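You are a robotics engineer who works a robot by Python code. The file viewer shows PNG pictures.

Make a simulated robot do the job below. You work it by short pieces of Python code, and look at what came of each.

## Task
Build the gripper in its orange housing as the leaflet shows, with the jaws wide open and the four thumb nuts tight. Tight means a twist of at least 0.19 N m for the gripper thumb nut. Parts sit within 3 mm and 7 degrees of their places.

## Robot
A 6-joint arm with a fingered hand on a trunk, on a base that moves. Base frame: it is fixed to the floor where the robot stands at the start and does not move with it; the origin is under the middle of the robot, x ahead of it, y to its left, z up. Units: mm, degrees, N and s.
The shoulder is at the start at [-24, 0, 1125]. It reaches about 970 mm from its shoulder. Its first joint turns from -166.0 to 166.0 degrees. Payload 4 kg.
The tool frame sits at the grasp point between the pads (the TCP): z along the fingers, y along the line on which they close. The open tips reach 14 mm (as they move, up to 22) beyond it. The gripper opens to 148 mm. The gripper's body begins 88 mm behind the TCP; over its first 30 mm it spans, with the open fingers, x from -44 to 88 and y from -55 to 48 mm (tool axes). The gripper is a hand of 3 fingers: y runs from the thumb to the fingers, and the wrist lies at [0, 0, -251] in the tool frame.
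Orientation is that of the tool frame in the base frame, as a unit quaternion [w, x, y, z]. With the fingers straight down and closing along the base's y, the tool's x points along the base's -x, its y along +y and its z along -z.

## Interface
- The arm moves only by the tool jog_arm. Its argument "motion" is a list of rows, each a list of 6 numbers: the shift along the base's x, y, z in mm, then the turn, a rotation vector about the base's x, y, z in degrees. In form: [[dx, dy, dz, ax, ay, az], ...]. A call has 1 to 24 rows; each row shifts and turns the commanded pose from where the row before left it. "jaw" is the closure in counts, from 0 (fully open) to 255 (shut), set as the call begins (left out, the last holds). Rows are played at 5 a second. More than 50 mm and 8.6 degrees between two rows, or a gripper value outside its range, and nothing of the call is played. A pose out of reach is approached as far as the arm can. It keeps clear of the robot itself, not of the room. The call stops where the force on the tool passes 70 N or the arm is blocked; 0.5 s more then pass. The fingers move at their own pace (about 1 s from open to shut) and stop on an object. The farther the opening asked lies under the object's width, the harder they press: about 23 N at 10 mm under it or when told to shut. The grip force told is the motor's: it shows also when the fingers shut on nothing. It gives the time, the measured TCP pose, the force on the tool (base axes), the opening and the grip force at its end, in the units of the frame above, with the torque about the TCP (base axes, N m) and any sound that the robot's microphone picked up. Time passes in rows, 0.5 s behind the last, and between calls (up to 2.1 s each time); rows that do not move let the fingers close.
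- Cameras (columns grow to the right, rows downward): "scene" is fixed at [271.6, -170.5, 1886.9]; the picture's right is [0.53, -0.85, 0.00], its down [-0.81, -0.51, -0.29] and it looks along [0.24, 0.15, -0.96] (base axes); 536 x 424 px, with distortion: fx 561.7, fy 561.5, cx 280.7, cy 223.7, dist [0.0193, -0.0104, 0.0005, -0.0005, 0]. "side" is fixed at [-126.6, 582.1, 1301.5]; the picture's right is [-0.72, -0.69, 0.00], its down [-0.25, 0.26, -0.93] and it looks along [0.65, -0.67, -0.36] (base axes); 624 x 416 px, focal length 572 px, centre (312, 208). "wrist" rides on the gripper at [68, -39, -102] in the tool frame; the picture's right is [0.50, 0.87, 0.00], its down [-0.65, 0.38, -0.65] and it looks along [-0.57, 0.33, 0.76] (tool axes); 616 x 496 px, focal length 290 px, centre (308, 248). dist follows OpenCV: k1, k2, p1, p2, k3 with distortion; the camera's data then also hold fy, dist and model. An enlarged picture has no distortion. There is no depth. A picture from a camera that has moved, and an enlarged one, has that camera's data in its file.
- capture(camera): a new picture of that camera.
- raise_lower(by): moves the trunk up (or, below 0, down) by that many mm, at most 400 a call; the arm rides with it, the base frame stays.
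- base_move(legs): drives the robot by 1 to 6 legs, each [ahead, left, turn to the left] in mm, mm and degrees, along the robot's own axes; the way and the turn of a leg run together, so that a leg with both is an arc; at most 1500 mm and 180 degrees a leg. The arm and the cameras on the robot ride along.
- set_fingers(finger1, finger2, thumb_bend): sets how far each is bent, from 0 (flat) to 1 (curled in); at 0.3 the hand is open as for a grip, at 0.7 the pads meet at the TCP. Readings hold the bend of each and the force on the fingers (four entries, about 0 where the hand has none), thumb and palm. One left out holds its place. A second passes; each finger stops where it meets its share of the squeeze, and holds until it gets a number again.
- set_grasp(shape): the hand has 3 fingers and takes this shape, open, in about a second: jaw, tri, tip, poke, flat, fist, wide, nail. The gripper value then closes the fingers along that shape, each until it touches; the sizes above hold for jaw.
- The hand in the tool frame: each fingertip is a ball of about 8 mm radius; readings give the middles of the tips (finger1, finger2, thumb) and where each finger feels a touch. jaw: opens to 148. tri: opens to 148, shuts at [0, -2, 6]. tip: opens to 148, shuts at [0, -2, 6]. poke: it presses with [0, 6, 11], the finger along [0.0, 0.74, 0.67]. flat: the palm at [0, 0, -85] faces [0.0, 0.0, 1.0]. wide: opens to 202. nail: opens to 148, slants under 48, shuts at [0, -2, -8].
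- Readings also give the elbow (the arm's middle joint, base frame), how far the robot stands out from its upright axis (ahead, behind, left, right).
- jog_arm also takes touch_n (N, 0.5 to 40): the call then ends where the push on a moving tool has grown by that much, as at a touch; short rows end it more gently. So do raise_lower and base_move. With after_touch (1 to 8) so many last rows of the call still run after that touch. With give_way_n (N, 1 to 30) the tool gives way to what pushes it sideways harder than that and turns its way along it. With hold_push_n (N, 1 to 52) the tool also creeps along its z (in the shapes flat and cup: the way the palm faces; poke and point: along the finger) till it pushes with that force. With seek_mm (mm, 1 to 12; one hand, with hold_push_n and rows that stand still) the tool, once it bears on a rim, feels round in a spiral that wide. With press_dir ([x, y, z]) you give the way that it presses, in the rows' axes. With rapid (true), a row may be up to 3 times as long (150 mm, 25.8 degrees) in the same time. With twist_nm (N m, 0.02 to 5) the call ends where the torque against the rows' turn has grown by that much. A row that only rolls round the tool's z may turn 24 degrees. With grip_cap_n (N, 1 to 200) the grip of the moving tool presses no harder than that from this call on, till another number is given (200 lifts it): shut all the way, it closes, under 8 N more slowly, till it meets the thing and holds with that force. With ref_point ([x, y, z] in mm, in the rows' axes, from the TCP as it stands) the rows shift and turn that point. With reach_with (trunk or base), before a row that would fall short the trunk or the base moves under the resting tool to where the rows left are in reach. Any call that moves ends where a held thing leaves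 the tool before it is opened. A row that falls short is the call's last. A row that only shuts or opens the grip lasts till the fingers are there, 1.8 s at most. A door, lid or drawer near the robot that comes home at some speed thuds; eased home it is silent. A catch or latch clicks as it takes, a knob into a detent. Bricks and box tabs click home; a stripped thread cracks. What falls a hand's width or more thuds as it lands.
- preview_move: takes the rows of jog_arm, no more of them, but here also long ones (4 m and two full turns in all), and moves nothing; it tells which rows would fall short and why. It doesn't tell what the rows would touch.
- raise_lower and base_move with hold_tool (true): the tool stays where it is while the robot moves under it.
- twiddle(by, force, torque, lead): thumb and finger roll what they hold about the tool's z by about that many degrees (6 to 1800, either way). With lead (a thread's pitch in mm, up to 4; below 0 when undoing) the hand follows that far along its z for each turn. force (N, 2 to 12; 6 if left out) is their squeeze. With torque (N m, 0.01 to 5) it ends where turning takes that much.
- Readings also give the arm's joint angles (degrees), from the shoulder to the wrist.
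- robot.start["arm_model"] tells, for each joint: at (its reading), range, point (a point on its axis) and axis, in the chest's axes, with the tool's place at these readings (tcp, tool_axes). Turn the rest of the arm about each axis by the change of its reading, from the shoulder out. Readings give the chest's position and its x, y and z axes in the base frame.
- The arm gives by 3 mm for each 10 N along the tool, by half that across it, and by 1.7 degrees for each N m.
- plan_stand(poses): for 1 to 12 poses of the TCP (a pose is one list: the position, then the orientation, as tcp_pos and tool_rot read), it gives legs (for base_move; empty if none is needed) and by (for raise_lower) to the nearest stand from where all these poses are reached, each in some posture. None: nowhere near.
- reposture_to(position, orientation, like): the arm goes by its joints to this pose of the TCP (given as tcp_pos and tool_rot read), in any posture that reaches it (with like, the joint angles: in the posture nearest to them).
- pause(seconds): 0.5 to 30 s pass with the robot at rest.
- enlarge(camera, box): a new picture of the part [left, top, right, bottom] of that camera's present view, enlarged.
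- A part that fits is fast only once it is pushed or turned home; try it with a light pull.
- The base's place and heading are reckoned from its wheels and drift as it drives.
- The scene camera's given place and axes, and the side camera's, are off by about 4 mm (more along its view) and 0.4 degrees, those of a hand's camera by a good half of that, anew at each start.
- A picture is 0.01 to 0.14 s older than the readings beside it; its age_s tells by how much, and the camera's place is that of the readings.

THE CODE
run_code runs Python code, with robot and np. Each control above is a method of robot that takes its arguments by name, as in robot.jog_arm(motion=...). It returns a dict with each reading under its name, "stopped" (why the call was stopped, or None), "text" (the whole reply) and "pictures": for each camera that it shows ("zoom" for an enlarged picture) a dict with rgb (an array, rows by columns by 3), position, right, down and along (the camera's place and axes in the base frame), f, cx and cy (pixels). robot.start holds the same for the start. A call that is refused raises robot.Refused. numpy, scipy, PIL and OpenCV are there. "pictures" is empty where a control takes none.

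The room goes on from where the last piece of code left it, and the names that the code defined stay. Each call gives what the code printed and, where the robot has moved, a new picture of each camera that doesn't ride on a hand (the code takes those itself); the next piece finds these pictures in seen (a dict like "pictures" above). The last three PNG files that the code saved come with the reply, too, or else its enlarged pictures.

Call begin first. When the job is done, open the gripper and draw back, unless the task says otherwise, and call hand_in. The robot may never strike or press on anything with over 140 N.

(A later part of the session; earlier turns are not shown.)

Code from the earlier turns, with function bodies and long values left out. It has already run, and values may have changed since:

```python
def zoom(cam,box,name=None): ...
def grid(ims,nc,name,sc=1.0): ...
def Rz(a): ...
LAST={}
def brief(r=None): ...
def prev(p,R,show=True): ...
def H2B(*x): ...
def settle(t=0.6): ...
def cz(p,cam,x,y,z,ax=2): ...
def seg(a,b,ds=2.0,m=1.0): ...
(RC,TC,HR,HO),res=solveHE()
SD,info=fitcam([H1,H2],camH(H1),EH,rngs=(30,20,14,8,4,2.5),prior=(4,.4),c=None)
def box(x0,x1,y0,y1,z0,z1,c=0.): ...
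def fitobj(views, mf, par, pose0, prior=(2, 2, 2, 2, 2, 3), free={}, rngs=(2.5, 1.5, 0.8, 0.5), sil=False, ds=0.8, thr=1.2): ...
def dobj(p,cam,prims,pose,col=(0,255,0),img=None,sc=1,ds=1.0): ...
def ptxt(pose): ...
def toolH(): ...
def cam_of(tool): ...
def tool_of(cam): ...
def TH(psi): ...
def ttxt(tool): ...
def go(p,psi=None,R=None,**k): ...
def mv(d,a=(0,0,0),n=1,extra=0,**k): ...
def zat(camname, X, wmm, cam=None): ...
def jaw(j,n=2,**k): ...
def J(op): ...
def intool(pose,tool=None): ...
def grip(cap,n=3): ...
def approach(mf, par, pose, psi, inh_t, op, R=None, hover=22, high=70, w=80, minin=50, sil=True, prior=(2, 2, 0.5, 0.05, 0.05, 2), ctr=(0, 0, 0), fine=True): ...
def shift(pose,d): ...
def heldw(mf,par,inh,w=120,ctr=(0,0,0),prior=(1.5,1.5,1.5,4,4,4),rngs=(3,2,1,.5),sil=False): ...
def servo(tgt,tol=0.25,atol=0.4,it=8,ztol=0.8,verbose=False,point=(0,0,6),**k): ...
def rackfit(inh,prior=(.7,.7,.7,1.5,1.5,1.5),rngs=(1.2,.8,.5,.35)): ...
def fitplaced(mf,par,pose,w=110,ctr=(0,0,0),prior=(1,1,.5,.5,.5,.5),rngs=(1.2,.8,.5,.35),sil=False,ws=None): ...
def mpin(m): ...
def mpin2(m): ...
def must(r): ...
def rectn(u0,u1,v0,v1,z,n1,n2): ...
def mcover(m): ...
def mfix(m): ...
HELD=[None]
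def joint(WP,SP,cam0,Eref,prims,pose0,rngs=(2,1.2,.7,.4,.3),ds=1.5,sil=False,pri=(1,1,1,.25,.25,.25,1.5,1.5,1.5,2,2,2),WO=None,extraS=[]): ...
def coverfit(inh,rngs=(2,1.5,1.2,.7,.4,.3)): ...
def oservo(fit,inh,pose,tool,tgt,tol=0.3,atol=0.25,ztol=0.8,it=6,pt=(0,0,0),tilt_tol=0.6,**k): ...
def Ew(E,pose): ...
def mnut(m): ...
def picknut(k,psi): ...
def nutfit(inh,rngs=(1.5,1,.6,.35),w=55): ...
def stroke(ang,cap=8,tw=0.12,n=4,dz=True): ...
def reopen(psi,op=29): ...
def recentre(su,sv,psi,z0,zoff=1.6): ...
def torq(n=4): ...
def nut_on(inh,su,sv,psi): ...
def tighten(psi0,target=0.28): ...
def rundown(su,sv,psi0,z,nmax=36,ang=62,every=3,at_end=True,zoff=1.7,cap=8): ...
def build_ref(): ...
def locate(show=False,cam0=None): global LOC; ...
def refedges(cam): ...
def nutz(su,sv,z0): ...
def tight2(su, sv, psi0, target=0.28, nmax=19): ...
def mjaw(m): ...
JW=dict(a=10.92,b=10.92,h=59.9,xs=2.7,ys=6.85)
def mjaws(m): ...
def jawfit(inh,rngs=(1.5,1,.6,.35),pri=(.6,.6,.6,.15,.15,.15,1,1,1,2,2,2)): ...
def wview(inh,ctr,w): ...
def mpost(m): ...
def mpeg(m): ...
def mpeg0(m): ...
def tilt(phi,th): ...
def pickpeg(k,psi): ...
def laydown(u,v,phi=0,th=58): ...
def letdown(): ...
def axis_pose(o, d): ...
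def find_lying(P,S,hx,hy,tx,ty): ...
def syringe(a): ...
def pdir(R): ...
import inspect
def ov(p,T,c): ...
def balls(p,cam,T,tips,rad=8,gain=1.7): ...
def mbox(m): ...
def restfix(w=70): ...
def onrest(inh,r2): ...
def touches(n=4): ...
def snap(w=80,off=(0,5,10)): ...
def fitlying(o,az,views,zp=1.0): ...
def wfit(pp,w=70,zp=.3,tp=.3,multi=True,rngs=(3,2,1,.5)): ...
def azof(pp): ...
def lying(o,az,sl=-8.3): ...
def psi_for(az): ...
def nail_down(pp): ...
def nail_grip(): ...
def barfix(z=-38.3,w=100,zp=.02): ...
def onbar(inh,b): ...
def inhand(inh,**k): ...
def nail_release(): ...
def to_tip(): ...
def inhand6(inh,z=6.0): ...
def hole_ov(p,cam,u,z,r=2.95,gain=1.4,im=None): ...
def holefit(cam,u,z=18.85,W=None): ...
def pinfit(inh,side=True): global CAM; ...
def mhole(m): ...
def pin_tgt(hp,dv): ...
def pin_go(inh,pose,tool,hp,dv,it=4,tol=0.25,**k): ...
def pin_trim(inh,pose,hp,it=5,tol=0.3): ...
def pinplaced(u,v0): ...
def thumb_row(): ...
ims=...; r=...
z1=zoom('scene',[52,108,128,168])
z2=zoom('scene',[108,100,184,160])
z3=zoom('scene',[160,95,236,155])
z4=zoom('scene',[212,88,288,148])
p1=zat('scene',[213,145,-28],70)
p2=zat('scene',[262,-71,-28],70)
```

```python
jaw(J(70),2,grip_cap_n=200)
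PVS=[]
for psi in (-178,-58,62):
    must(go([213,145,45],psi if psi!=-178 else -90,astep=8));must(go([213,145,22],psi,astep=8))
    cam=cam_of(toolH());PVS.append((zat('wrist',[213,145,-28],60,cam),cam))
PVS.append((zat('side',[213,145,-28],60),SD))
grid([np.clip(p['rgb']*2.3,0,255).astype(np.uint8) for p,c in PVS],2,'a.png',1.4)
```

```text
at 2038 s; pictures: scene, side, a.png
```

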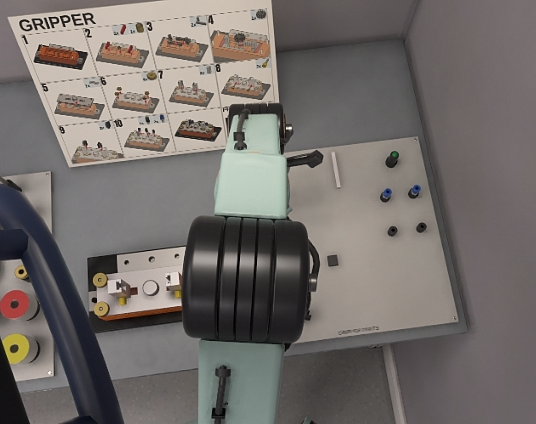

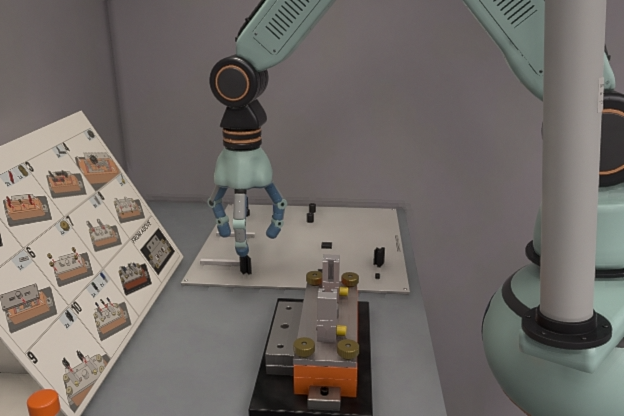

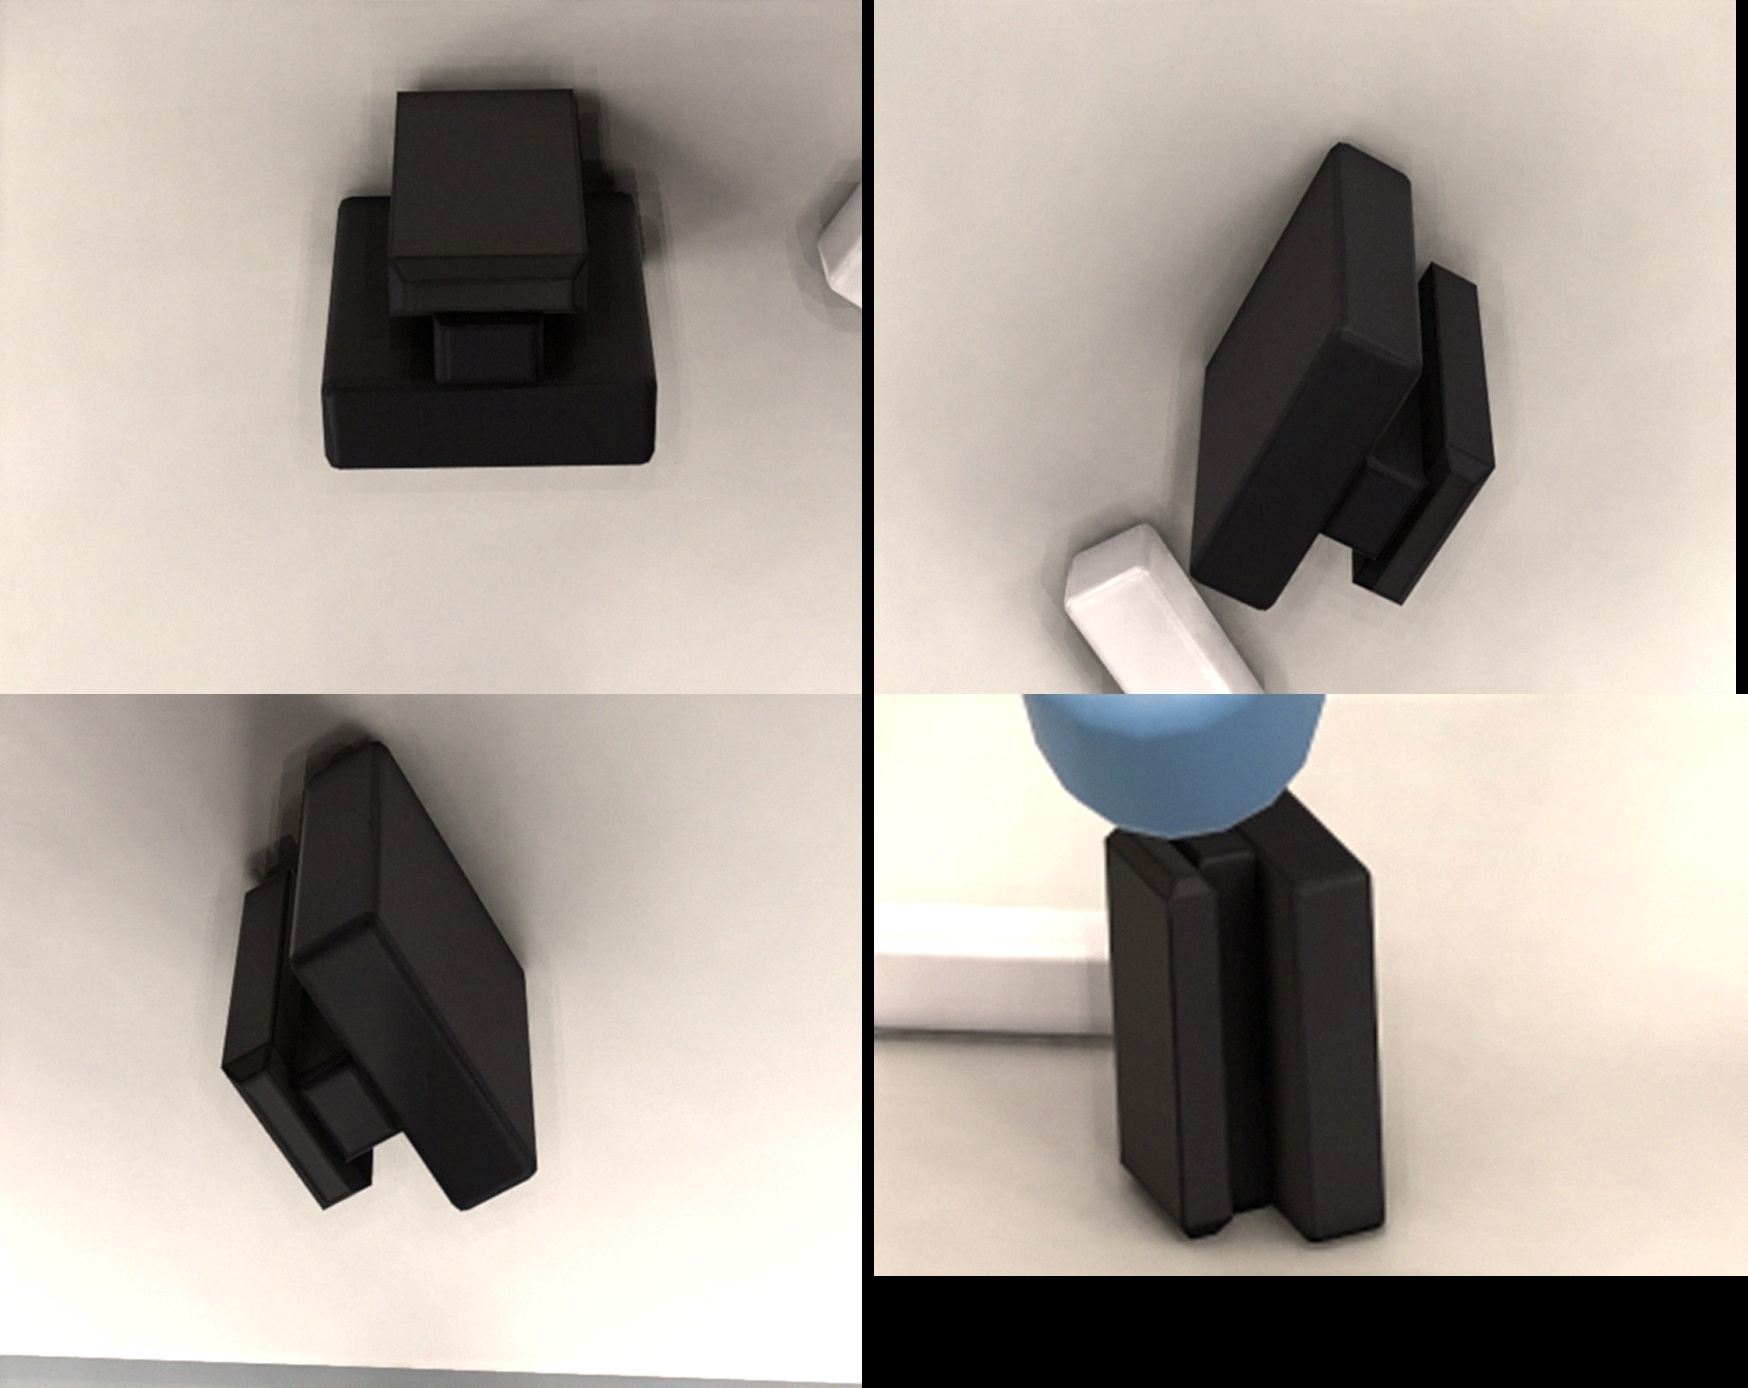

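```python
def mpad(m):
    t,w,H,n,wn,th,wh,cc=[m[k] for k in('t','w','H','n','wn','th','wh','cc')]
    return [box(0,t,-w,w,-H,0,c=.35),box(-n-.2,.2,-wn,wn,-H+1.3,-1.3),box(-n-th,-n,-wh,wh,-H+cc,-cc),box(-n-th+cc*.8,-n-cc*.8,-wh+cc*.8,wh-cc*.8,-H,0)]
PD=dict(t=6.,w=10.2,H=30.,n=4.,wn=3.4,th=4.,wh=6.1,cc=1.3)
p,c=PVS[0];A=cz(p,c,322/1.4,392/1.4,-15.3);B=cz(p,c,657/1.4,385/1.4,-15.3);print(A,B,np.linalg.norm(A-B))
yaw=np.degrees(np.arctan2(*(B-A)[[1,0]]))-90;print(yaw)
pose=(Rz(yaw),(A+B)/2)
V=[(p,(c[0],c[1].copy())) for p,c in PVS]
for it in range(4):
    for i,(p,c) in enumerate(V):
        q,_,info=fitobj([(p,c)],mpad,PD,pose,prior=(1.5,1.5,.3,.05,.05,.3),rngs=(2,1.2,.6,.35) if it==0 else (.6,.35),sil=True,ds=.5)
        V[i]=(p,(c[0],c[1]-(q[1]-pose[1])))
        if it==3: print(i,V[i][1][1]-PVS[i][1][1],info)
    pose,PD,info=fitobj(V,mpad,PD,pose,prior=(.3,.3,.3,.1,.1,1),free=dict(t=.5,w=.5,H=.4,n=.5,wn=.5,th=.5,wh=.5,cc=.2),rngs=(.8,.5,.3),sil=True,ds=.4)
    print(ptxt(pose),{k:round(float(v),2) for k,v in PD.items()},info)
def bright(p,g=2.3): q=dict(p);q['rgb']=np.clip(p['rgb']*g,0,255).astype(np.uint8);return q
grid([dobj(bright(p),c,mpad(PD),pose,ds=1.2) for p,c in V],2,'a.png',1.4)
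```

```text
[205.45 144.14 -15.3 ] [223.55 156.04 -15.3 ] 21.667510606070863
-56.66231192320014
t=[214.52 149.94 -15.25] rpy=[  0.11  -0.06 -56.65] {'t': 6.03, 'w': 10.88, 'H': 29.93, 'n': 4.48, 'wn': 3.51, 'th': 3.62, 'wh': 6.26, 'cc': 1.04} n=1896 inl=1698 med=0.07
t=[214.48 150.   -15.35] rpy=[  0.11  -0.1  -57.02] {'t': 6.17, 'w': 10.83, 'H': 29.74, 'n': 4.38, 'wn': 3.69, 'th': 3.64, 'wh': 6.28, 'cc': 0.96} n=1919 inl=1754 med=0.04
t=[214.46 150.01 -15.39] rpy=[  0.13  -0.09 -57.04] {'t': 6.22, 'w': 10.82, 'H': 29.66, 'n': 4.36, 'wn': 3.89, 'th': 3.65, 'wh': 6.29, 'cc': 0.93} n=1923 inl=1762 med=0.04
0 [ 0.36 -0.56 -0.58] n=407 inl=351 med=0.02
1 [ 1.98  0.41 -1.04] n=404 inl=375 med=0.03
2 [-0.92  1.32  0.48] n=398 inl=353 med=0.03
3 [ 2.6   0.08 -0.4 ] n=364 inl=338 med=0.04
t=[214.46 150.01 -15.4 ] rpy=[  0.13  -0.1  -57.04] {'t': 6.23, 'w': 10.82, 'H': 29.63, 'n': 4.35, 'wn': 3.93, 'th': 3.65, 'wh': 6.29, 'cc': 0.92} n=1926 inl=1785 med=0.03
at 2038 s; pictures: a.png
```

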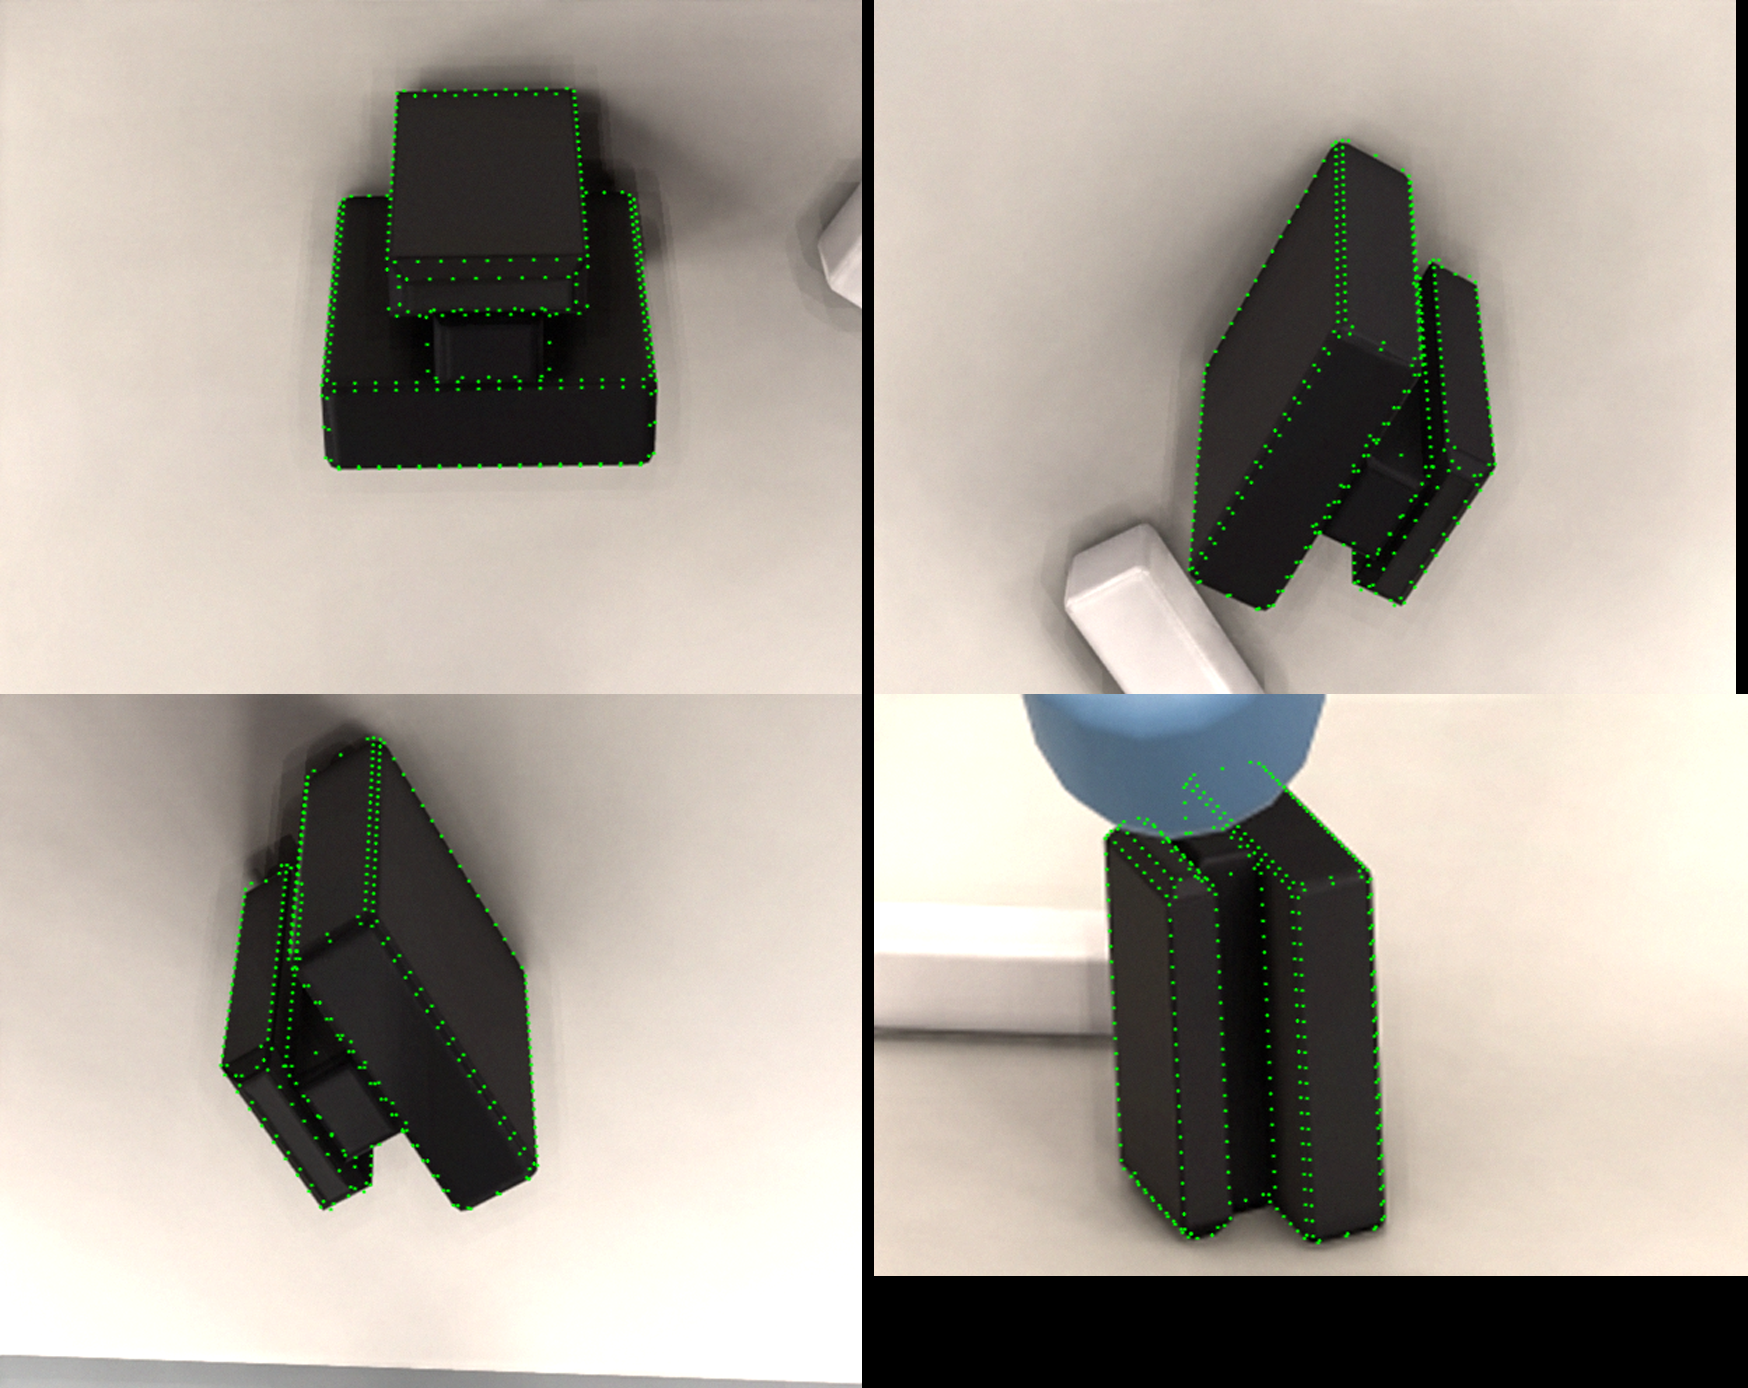

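```python
PD.update(t=6.15,w=10.85,H=29.8,n=4.35,wn=3.55,th=3.65,wh=6.29,cc=.95)
pad1=(Rz(-57.0),np.array([214.2,149.3,-15.4]))
prev(H2B(-36,0,102),HR@TH(-180));prev(H2B(36,0,102),HR@TH(0))
must(go([213,145,60],-30,astep=8));must(go([213,145,60],-140,astep=8));must(go([213,145,60],-237,astep=8));print(LAST['joint angles'])
inh,ims=approach(mpad,PD,pad1,-237,[0,-2.8,0.3],29,w=65,hover=20,high=40,sil=True,minin=60,ctr=(0,0,-12),prior=(2,2,.4,.05,.05,1.5))
grid(ims,2,'a.png',1.3)
```

```text
[ 275.4   137.77 1005.66] would fall short: row 1 (row 1: joint 6 at its end (1 is at the shoulder); short by 241.0 mm and 96.0 degrees; another posture of the arm reaches the last pose; with reach_with the robot looks for a place from which the rows are in reach) | fingertips at the last pose, as now bent (base frame): [[318.0, 145.0, 1001.0], [261.0, 98.0, 1001.0], [248.0, 171.0, 1001.0]]
[ 321.53   82.49 1005.7 ] every row is in reach | fingertips at the last pose, as now bent (base frame): [[279.0, 76.0, 1001.0], [336.0, 124.0, 1001.0], [349.0, 50.0, 1001.0]]
[-30.2, 23.4, 0.0, 104.7, -5.6, 45.4, 140.7]
tool [215.54 147.17   6.08] tilt [0.01 0.11] psi 122.80 | obj t=[214.53 149.59 -14.85] rpy=[ -0.01   0.01 -57.87] n=251 inl=210 med=0.10 in tool [ 0.47 -2.63 20.93]
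tool [215.84 146.9  -16.02] tilt [ 0.03 -0.  ] psi 122.80 | obj t=[214.57 149.88 -15.64] rpy=[ -0.    -0.   -57.33] n=248 inl=199 med=0.08 in tool [ 0.55 -3.19 -0.38]
at 2053 s; pictures: scene, side, a.png
```

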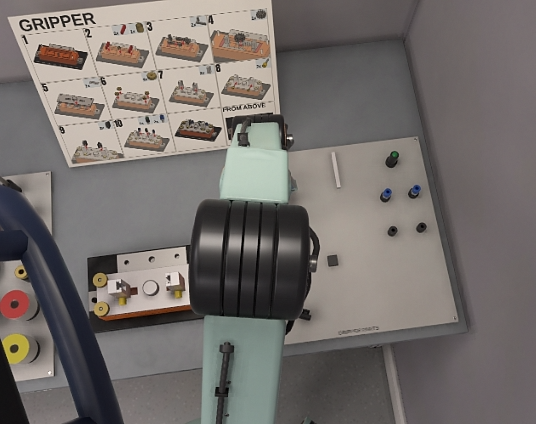

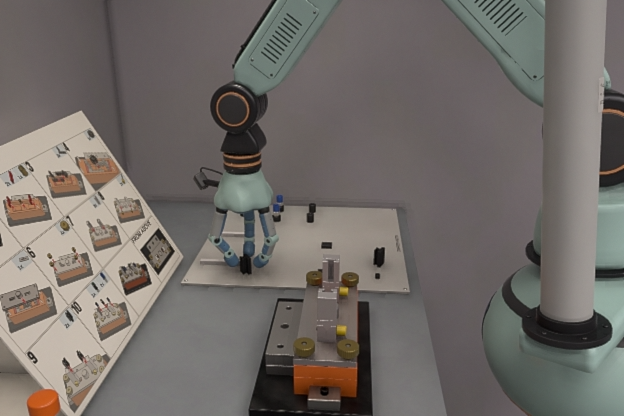

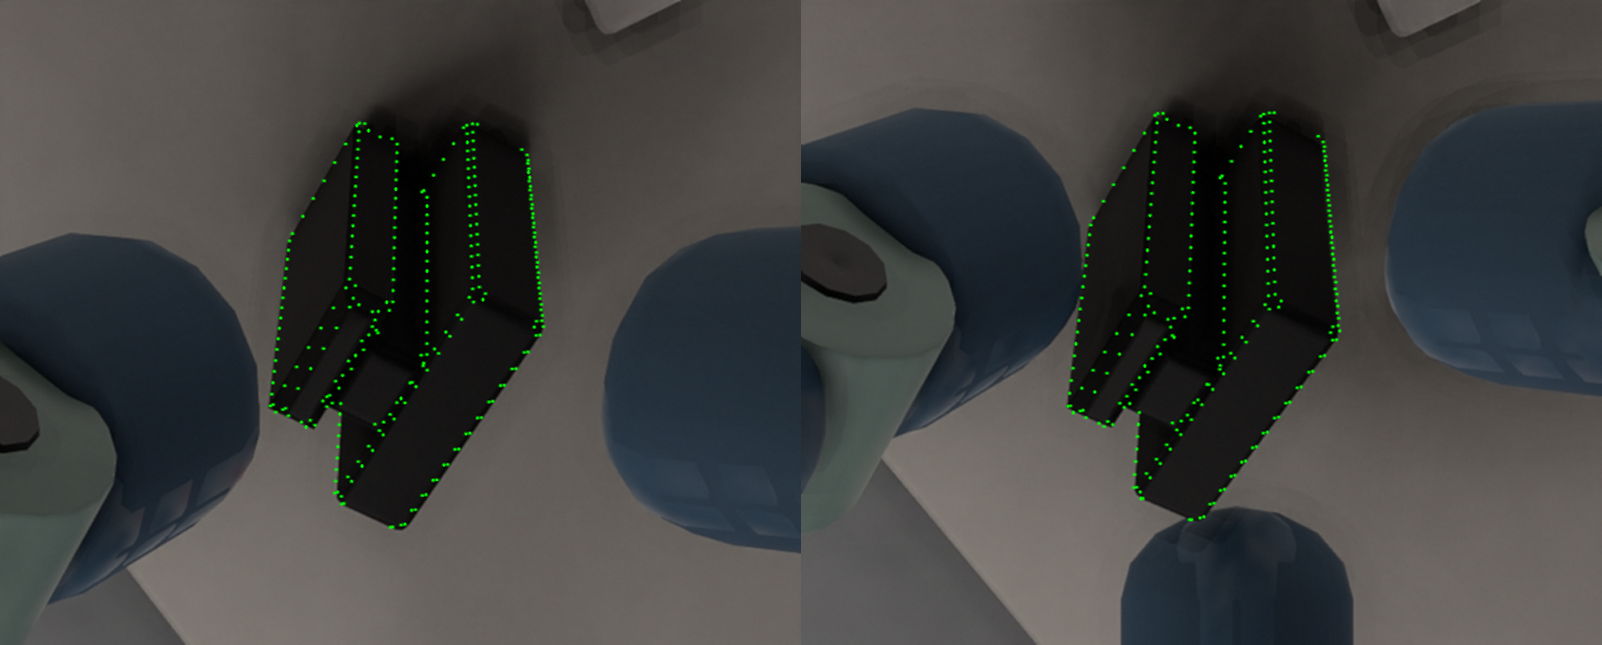

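```python
grip(3,2);grip(7);touches(2)
r=mv([0,0,10],n=4);brief()
def padin(inh,w=65): return heldw(mpad,PD,inh,w=w,ctr=(0,0,-14),sil=True,prior=(1,1,.4,2,2,3),rngs=(2,1.2,.6,.35))
inh,im0=padin(inh);settle(4);touches(2);inh,im1=padin(inh)
grid([im0,im1],2,'a.png',1.3)
```

```text
open 17.8 grip 3.0 [2.2, 3.0, 0.1, 0.1, 3.0, 0.0] [[14.6, 9.0, 6.0], [-14.8, 8.6, 5.6], [0.0, -16.9, 5.8]] [0.2, -0.4, -0.6]
open 18.8 grip 6.7 [5.3, 5.5, 0.0, 0.1, 6.8, 0.1] [[14.1, 8.7, 4.6], [-14.8, 8.6, 5.6], [-0.2, -16.3, 5.9]] [-0.3, -0.3, -0.5]
open 18.8 grip 6.7 [5.3, 5.5, 0.1, 0.0, 6.7, 0.1] F [0.6, 0.2, 0.7] 
 tips [[14.1, 8.7, 4.6], [-14.8, 8.6, 5.6], [-0.2, -16.3, 5.9]] 
 touch [[11.1, 4.0, 4.4], [-10.8, 4.4, 5.8], [-0.6, -10.9, 5.6]]
pos [549.5  40.1 897.9] rpy [  0.     0.   162.64] F [-0.4, 0.8, -1.9] T [-0.05, -0.02, -0.01] open 19.0 grip 7.1
in hand [ 0.11 -2.59 -0.05] world rpy [  0.34  -0.06 -58.92] n=176 inl=156 med=0.05
open 19.1 grip 7.0 [4.8, 5.8, 0.0, 0.0, 7.7, 0.0] F [-0.8, -0.2, -0.8] 
 tips [[15.0, 8.0, 4.6], [-14.4, 7.4, 4.4], [-0.7, -16.6, 6.3]] 
 touch [[10.8, 3.2, 4.8], [-11.0, 3.0, 5.0], [-0.2, -11.4, 6.0]]
in hand [ 0.47 -3.09 -0.18] world rpy [ -1.5   -0.88 -58.16] n=177 inl=150 med=0.04
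at 2062 s; pictures: scene, side, a.png
```

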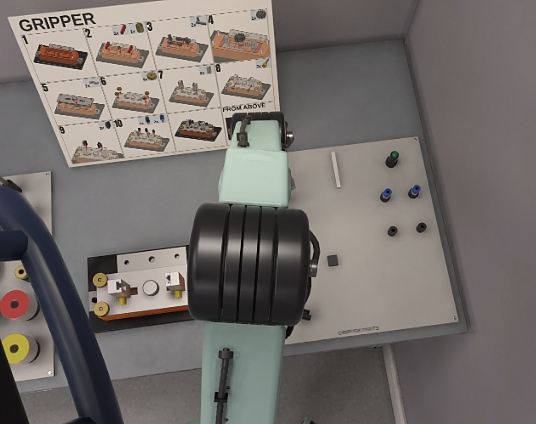

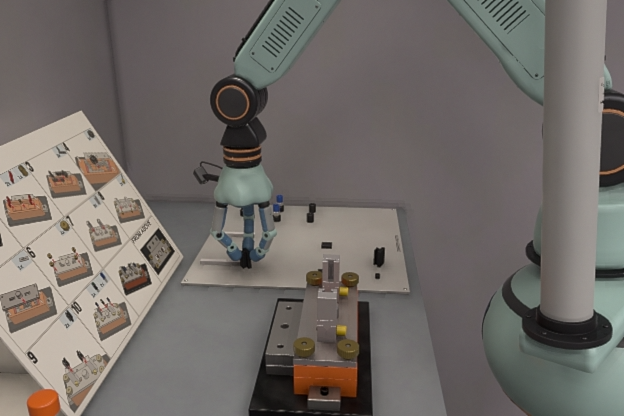

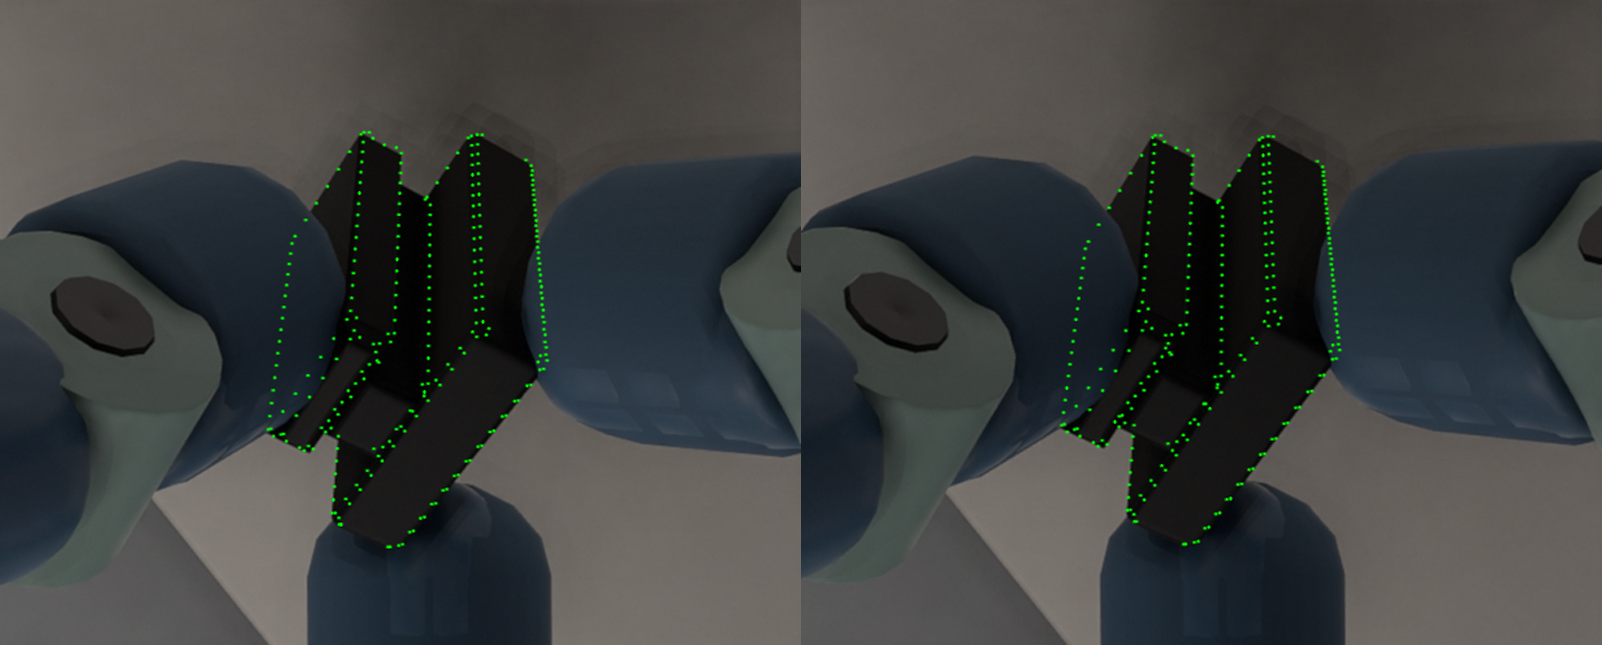

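```python
grip(5);ims=[]
for i in range(2):
    settle(4);touches(2);inh,im=padin(inh);ims.append(im)
grid(ims,2,'a.png',1.)
```

```text
open 18.3 grip 4.3 [3.4, 3.8, 0.1, 0.0, 5.6, 0.0] [[14.4, 8.6, 5.9], [-15.3, 7.6, 6.1], [-0.7, -16.6, 6.3]] [-0.8, 0.1, 0.6]
open 17.8 grip 5.1 [3.4, 3.8, 0.0, 0.0, 5.6, 0.1] F [-0.5, -0.5, -0.9] 
 tips [[14.4, 8.6, 5.9], [-15.3, 7.6, 6.1], [-0.7, -16.6, 6.3]] 
 touch [[10.3, 3.8, 6.0], [-12.4, 2.8, 5.8], [0.6, -10.8, 5.6]]
in hand [ 0.64 -2.77 -0.28] world rpy [ -0.91   0.71 -58.83] n=169 inl=153 med=0.04
open 19.0 grip 5.0 [3.9, 3.7, 0.0, 0.0, 5.5, 0.1] F [-0.2, 0.3, -0.1] 
 tips [[14.6, 8.4, 5.5], [-15.3, 7.6, 6.1], [-0.7, -16.6, 6.3]] 
 touch [[10.6, 4.4, 5.1], [-10.8, 4.2, 5.8], [-0.2, -11.0, 6.1]]
in hand [ 0.69 -2.97 -0.42] world rpy [ -0.25   0.23 -57.09] n=177 inl=157 med=0.04
at 2073 s; pictures: scene, side, a.png
```

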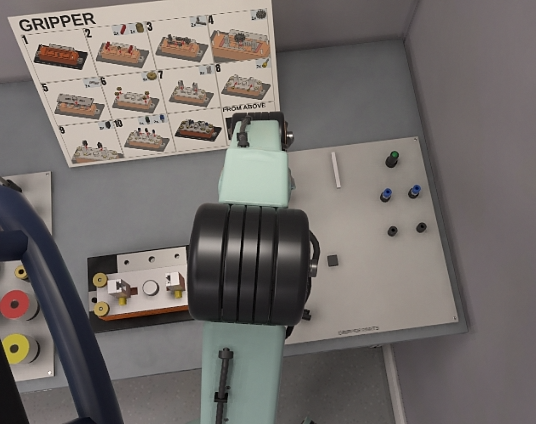

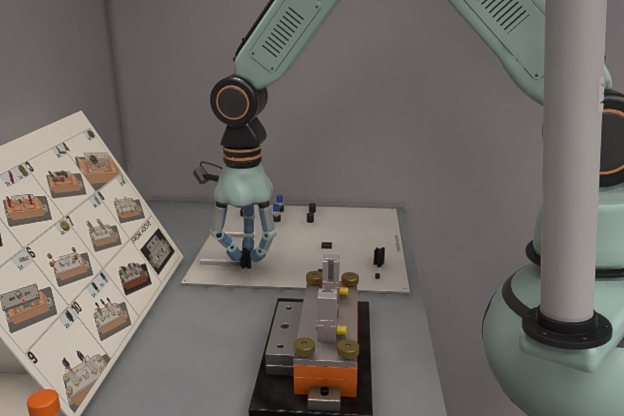

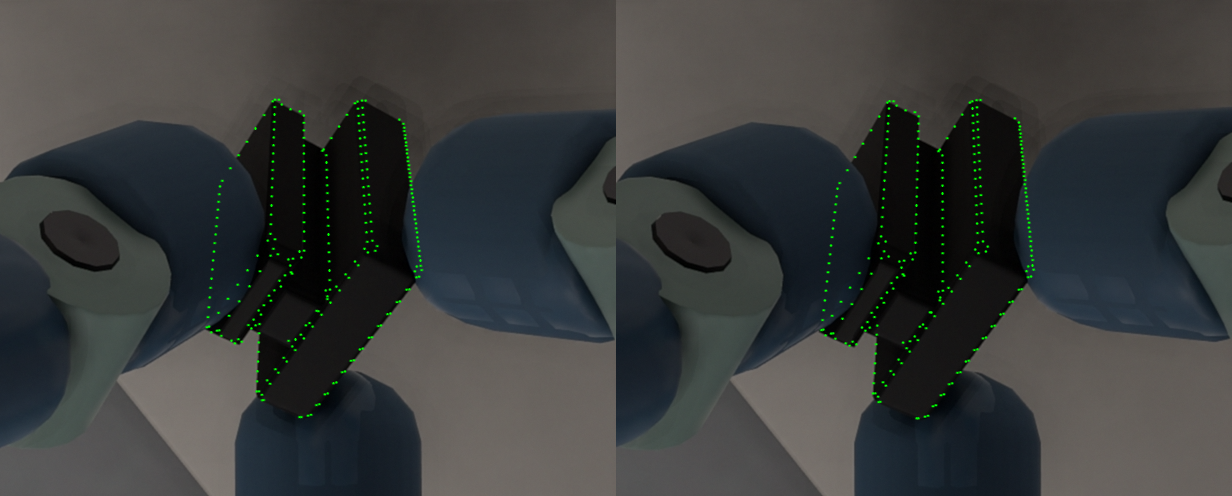

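```python
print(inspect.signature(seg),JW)
must(mv([0,0,30],n=4));must(go([200,120,125],-237,step=18));prev(H2B(-33,0,109),HR@TH(-180))
must(go([60,20,125],-180,step=18,astep=5));must(go([-33,0,122],-180,step=15));must(go([-33,0,109],-180,step=5,touch_n=2))
print(LAST['opening'],LAST['finger forces'],LAST.get('touch'))
inh,_=padin(inh)
def mjslot(m):
    a=10.9;P=[(-a,-a),(a,-a),(a,-4.14),(7.9,-4.14),(7.9,-6.85),(2.7,-6.85),(2.7,6.85),(7.9,6.85),(7.9,4.14),(a,4.14),(a,a),(-a,a)]
    out=[box(-a,2.7,-a,a,-60,0)]
    E=[]
    for p,q in zip(P,P[1:]+P[:1]):
        p=np.array(p+(0,),float);q=np.array(q+(0,),float);L=np.linalg.norm(q-p);d=(q-p)/L
        for s in np.arange(.5,L-.4,.5): E.append(np.r_[p+d*s,d])
    return [('edge',np.array(E))]
def padfit(inh,JP,fitjaw=False):
    HELD[0]=(mpad(PD),inh)
    cam=locate();tool=tool_of(cam);pose=(tool[0]@inh[0],tool[1]+tool[0]@inh[1]);X=shift(pose,[-3,0,-22])[1]
    W=zat('wrist',X,70,cam);S=zat('side',X,75)
    pose,_,info=fitobj([(W,cam),(S,SD)],mpad,PD,pose,prior=(.8,.8,.5,1.5,1.5,2),sil=True,rngs=(1.5,.8,.4),ds=.5)
    inh=intool(pose,tool);HELD[0]=(mpad(PD),inh);global CAM,WS;CAM=cam;WS=(W,S)
    b=JP[0].T@(shift(pose,[0,0,-PD['H']])[1]-JP[1])
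    print(ttxt(tool),'| pad',ptxt(pose),info,'bottom in jaw',b,LOC[2]['inl'])
    ims=[]
    for p,c in((W,cam),(S,SD)):
        q=bright(p,1.5);q['rgb']=dobj(q,c,mjslot(0),JP,ds=1);ims.append(dobj(q,c,mpad(PD),pose,ds=1.5))
    return inh,pose,tool,ims
JL=(np.eye(3),np.array([-47.1,0.1,68.4]))
inh,pose,tool,ims=padfit(inh,JL)
grid(ims,2,'a.png',1.4)
```

```text
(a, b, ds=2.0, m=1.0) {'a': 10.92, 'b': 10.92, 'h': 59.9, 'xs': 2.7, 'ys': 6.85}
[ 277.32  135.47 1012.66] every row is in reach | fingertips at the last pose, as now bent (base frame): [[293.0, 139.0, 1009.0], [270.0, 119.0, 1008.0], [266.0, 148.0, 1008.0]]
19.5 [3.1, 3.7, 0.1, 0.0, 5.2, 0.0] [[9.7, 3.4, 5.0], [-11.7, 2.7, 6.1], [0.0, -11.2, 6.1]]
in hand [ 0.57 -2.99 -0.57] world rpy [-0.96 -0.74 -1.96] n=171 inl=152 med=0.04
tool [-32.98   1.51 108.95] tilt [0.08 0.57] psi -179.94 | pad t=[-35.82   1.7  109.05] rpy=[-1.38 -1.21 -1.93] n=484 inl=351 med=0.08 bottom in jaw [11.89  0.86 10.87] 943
at 2083 s; pictures: scene, side, a.png
```

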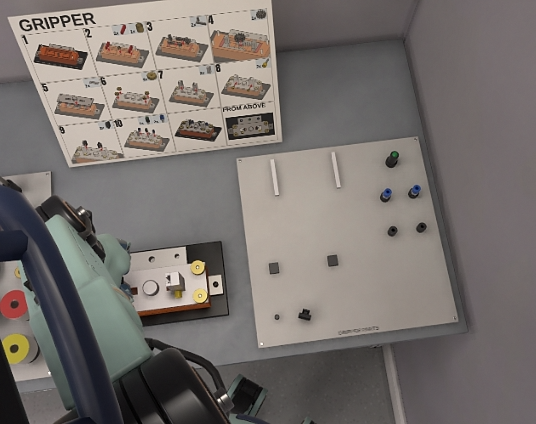

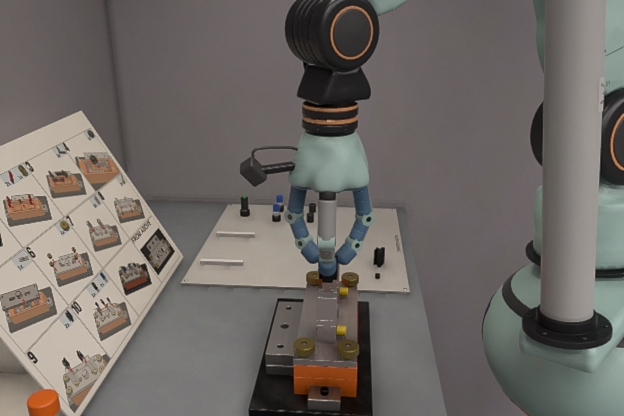

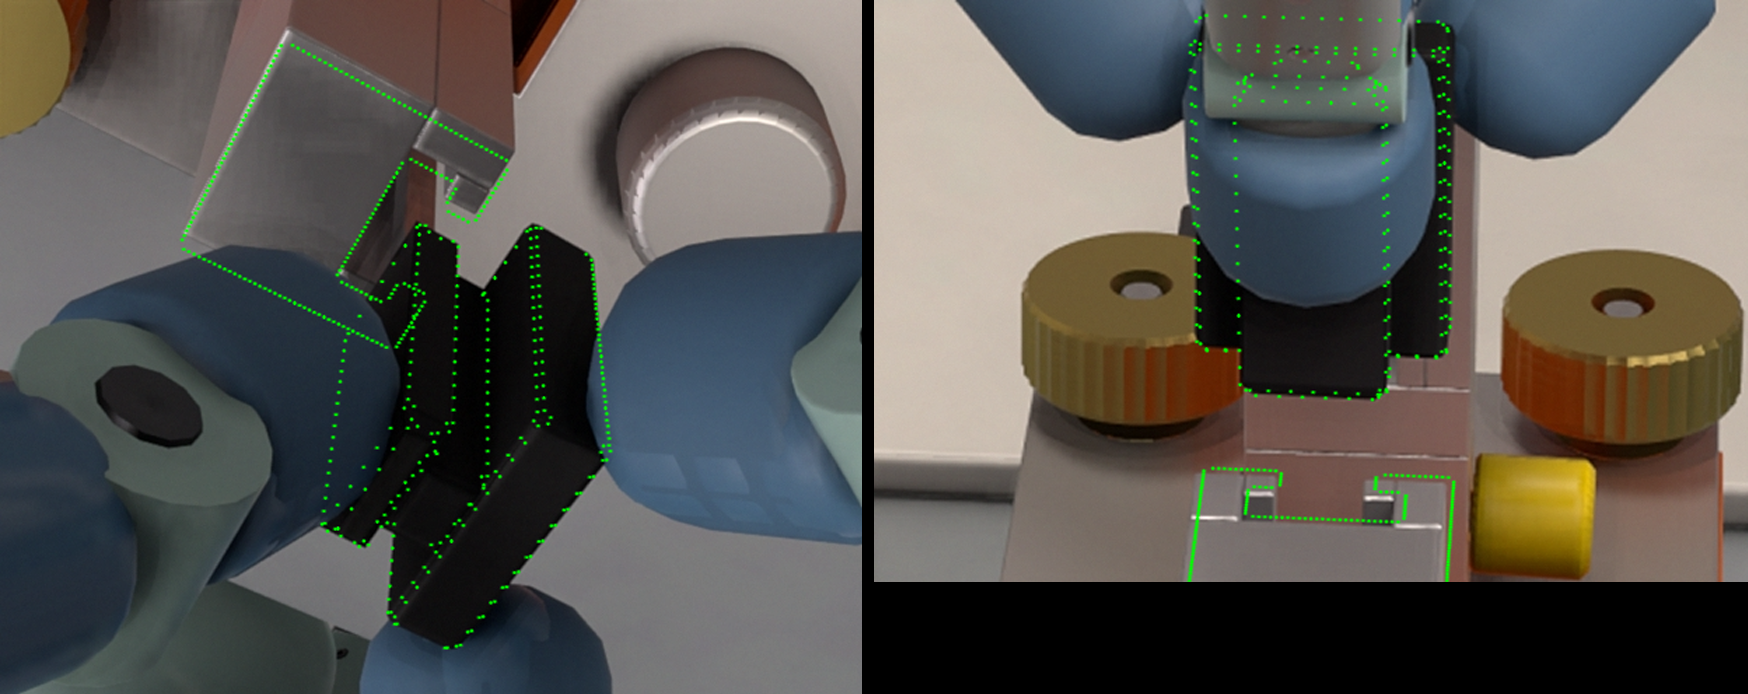

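```python
def jfit(JP):
    W=zat('wrist',JP[1]+[0,0,-8],55,CAM);S=zat('side',JP[1]+[0,0,-8],55)
    q,_,info=fitobj([(W,CAM),(S,SD)],mjslot,{},JP,prior=(1,1,.4,.3,.3,1.5),rngs=(1.2,.7,.4,.25),ds=.5)
    print('jaw',ptxt(q),info);return q,[dobj(bright(W,1.4),CAM,mjslot(0),q,ds=1),dobj(bright(S,1.4),SD,mjslot(0),q,ds=1)]
JL,imj=jfit((np.eye(3),np.array([-47.2,0.7,68.3])))
def pad_tgt(JP,h): return (JP[0],JP[1]+JP[0]@[11.65,0,PD['H']+h])
inh,pose,tool,ims=oservo(lambda i:padfit(i,JL),inh,pose,tool,pad_tgt(JL,2.5),tol=0.3,atol=0.8,ztol=1,it=4,pt=(-4,0,-PD['H']),tilt_tol=0.9,touch_n=2)
grid(imj+ims,2,'a.png',1.3)
```

```text
jaw t=[-47.     0.76  67.87] rpy=[-0.04  0.39  0.07] n=347 inl=311 med=0.05
tool [-32.55   0.83  99.85] tilt [-1.41 -1.02] psi -178.02 | pad t=[-35.32   0.76  99.84] rpy=[ 0.54  0.67 -0.12] n=482 inl=402 med=0.08 bottom in jaw [11.32  0.27  2.26] 889
tool [-32.48   0.69 100.12] tilt [-1.03 -1.13] psi -177.99 | pad t=[-35.26   0.8  100.16] rpy=[-0.03  1.15  1.07] n=470 inl=404 med=0.06 bottom in jaw [11.13 -0.01  2.58] 874
tool [-32.08   0.73 100.15] tilt [-0.78 -0.2 ] psi -178.88 | pad t=[-34.81   0.86  99.98] rpy=[-0.52  0.2   0.38] n=482 inl=413 med=0.06 bottom in jaw [12.07 -0.18  2.4 ] 888
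tool [-32.26   0.94  99.99] tilt [-1.19 -0.08] psi -179.02 | pad t=[-34.88   0.83  99.53] rpy=[-0.11 -0.03  0.23] n=474 inl=357 med=0.08 bottom in jaw [12.12  0.    1.95] 906
at 2085 s; pictures: scene, side, a.png
```

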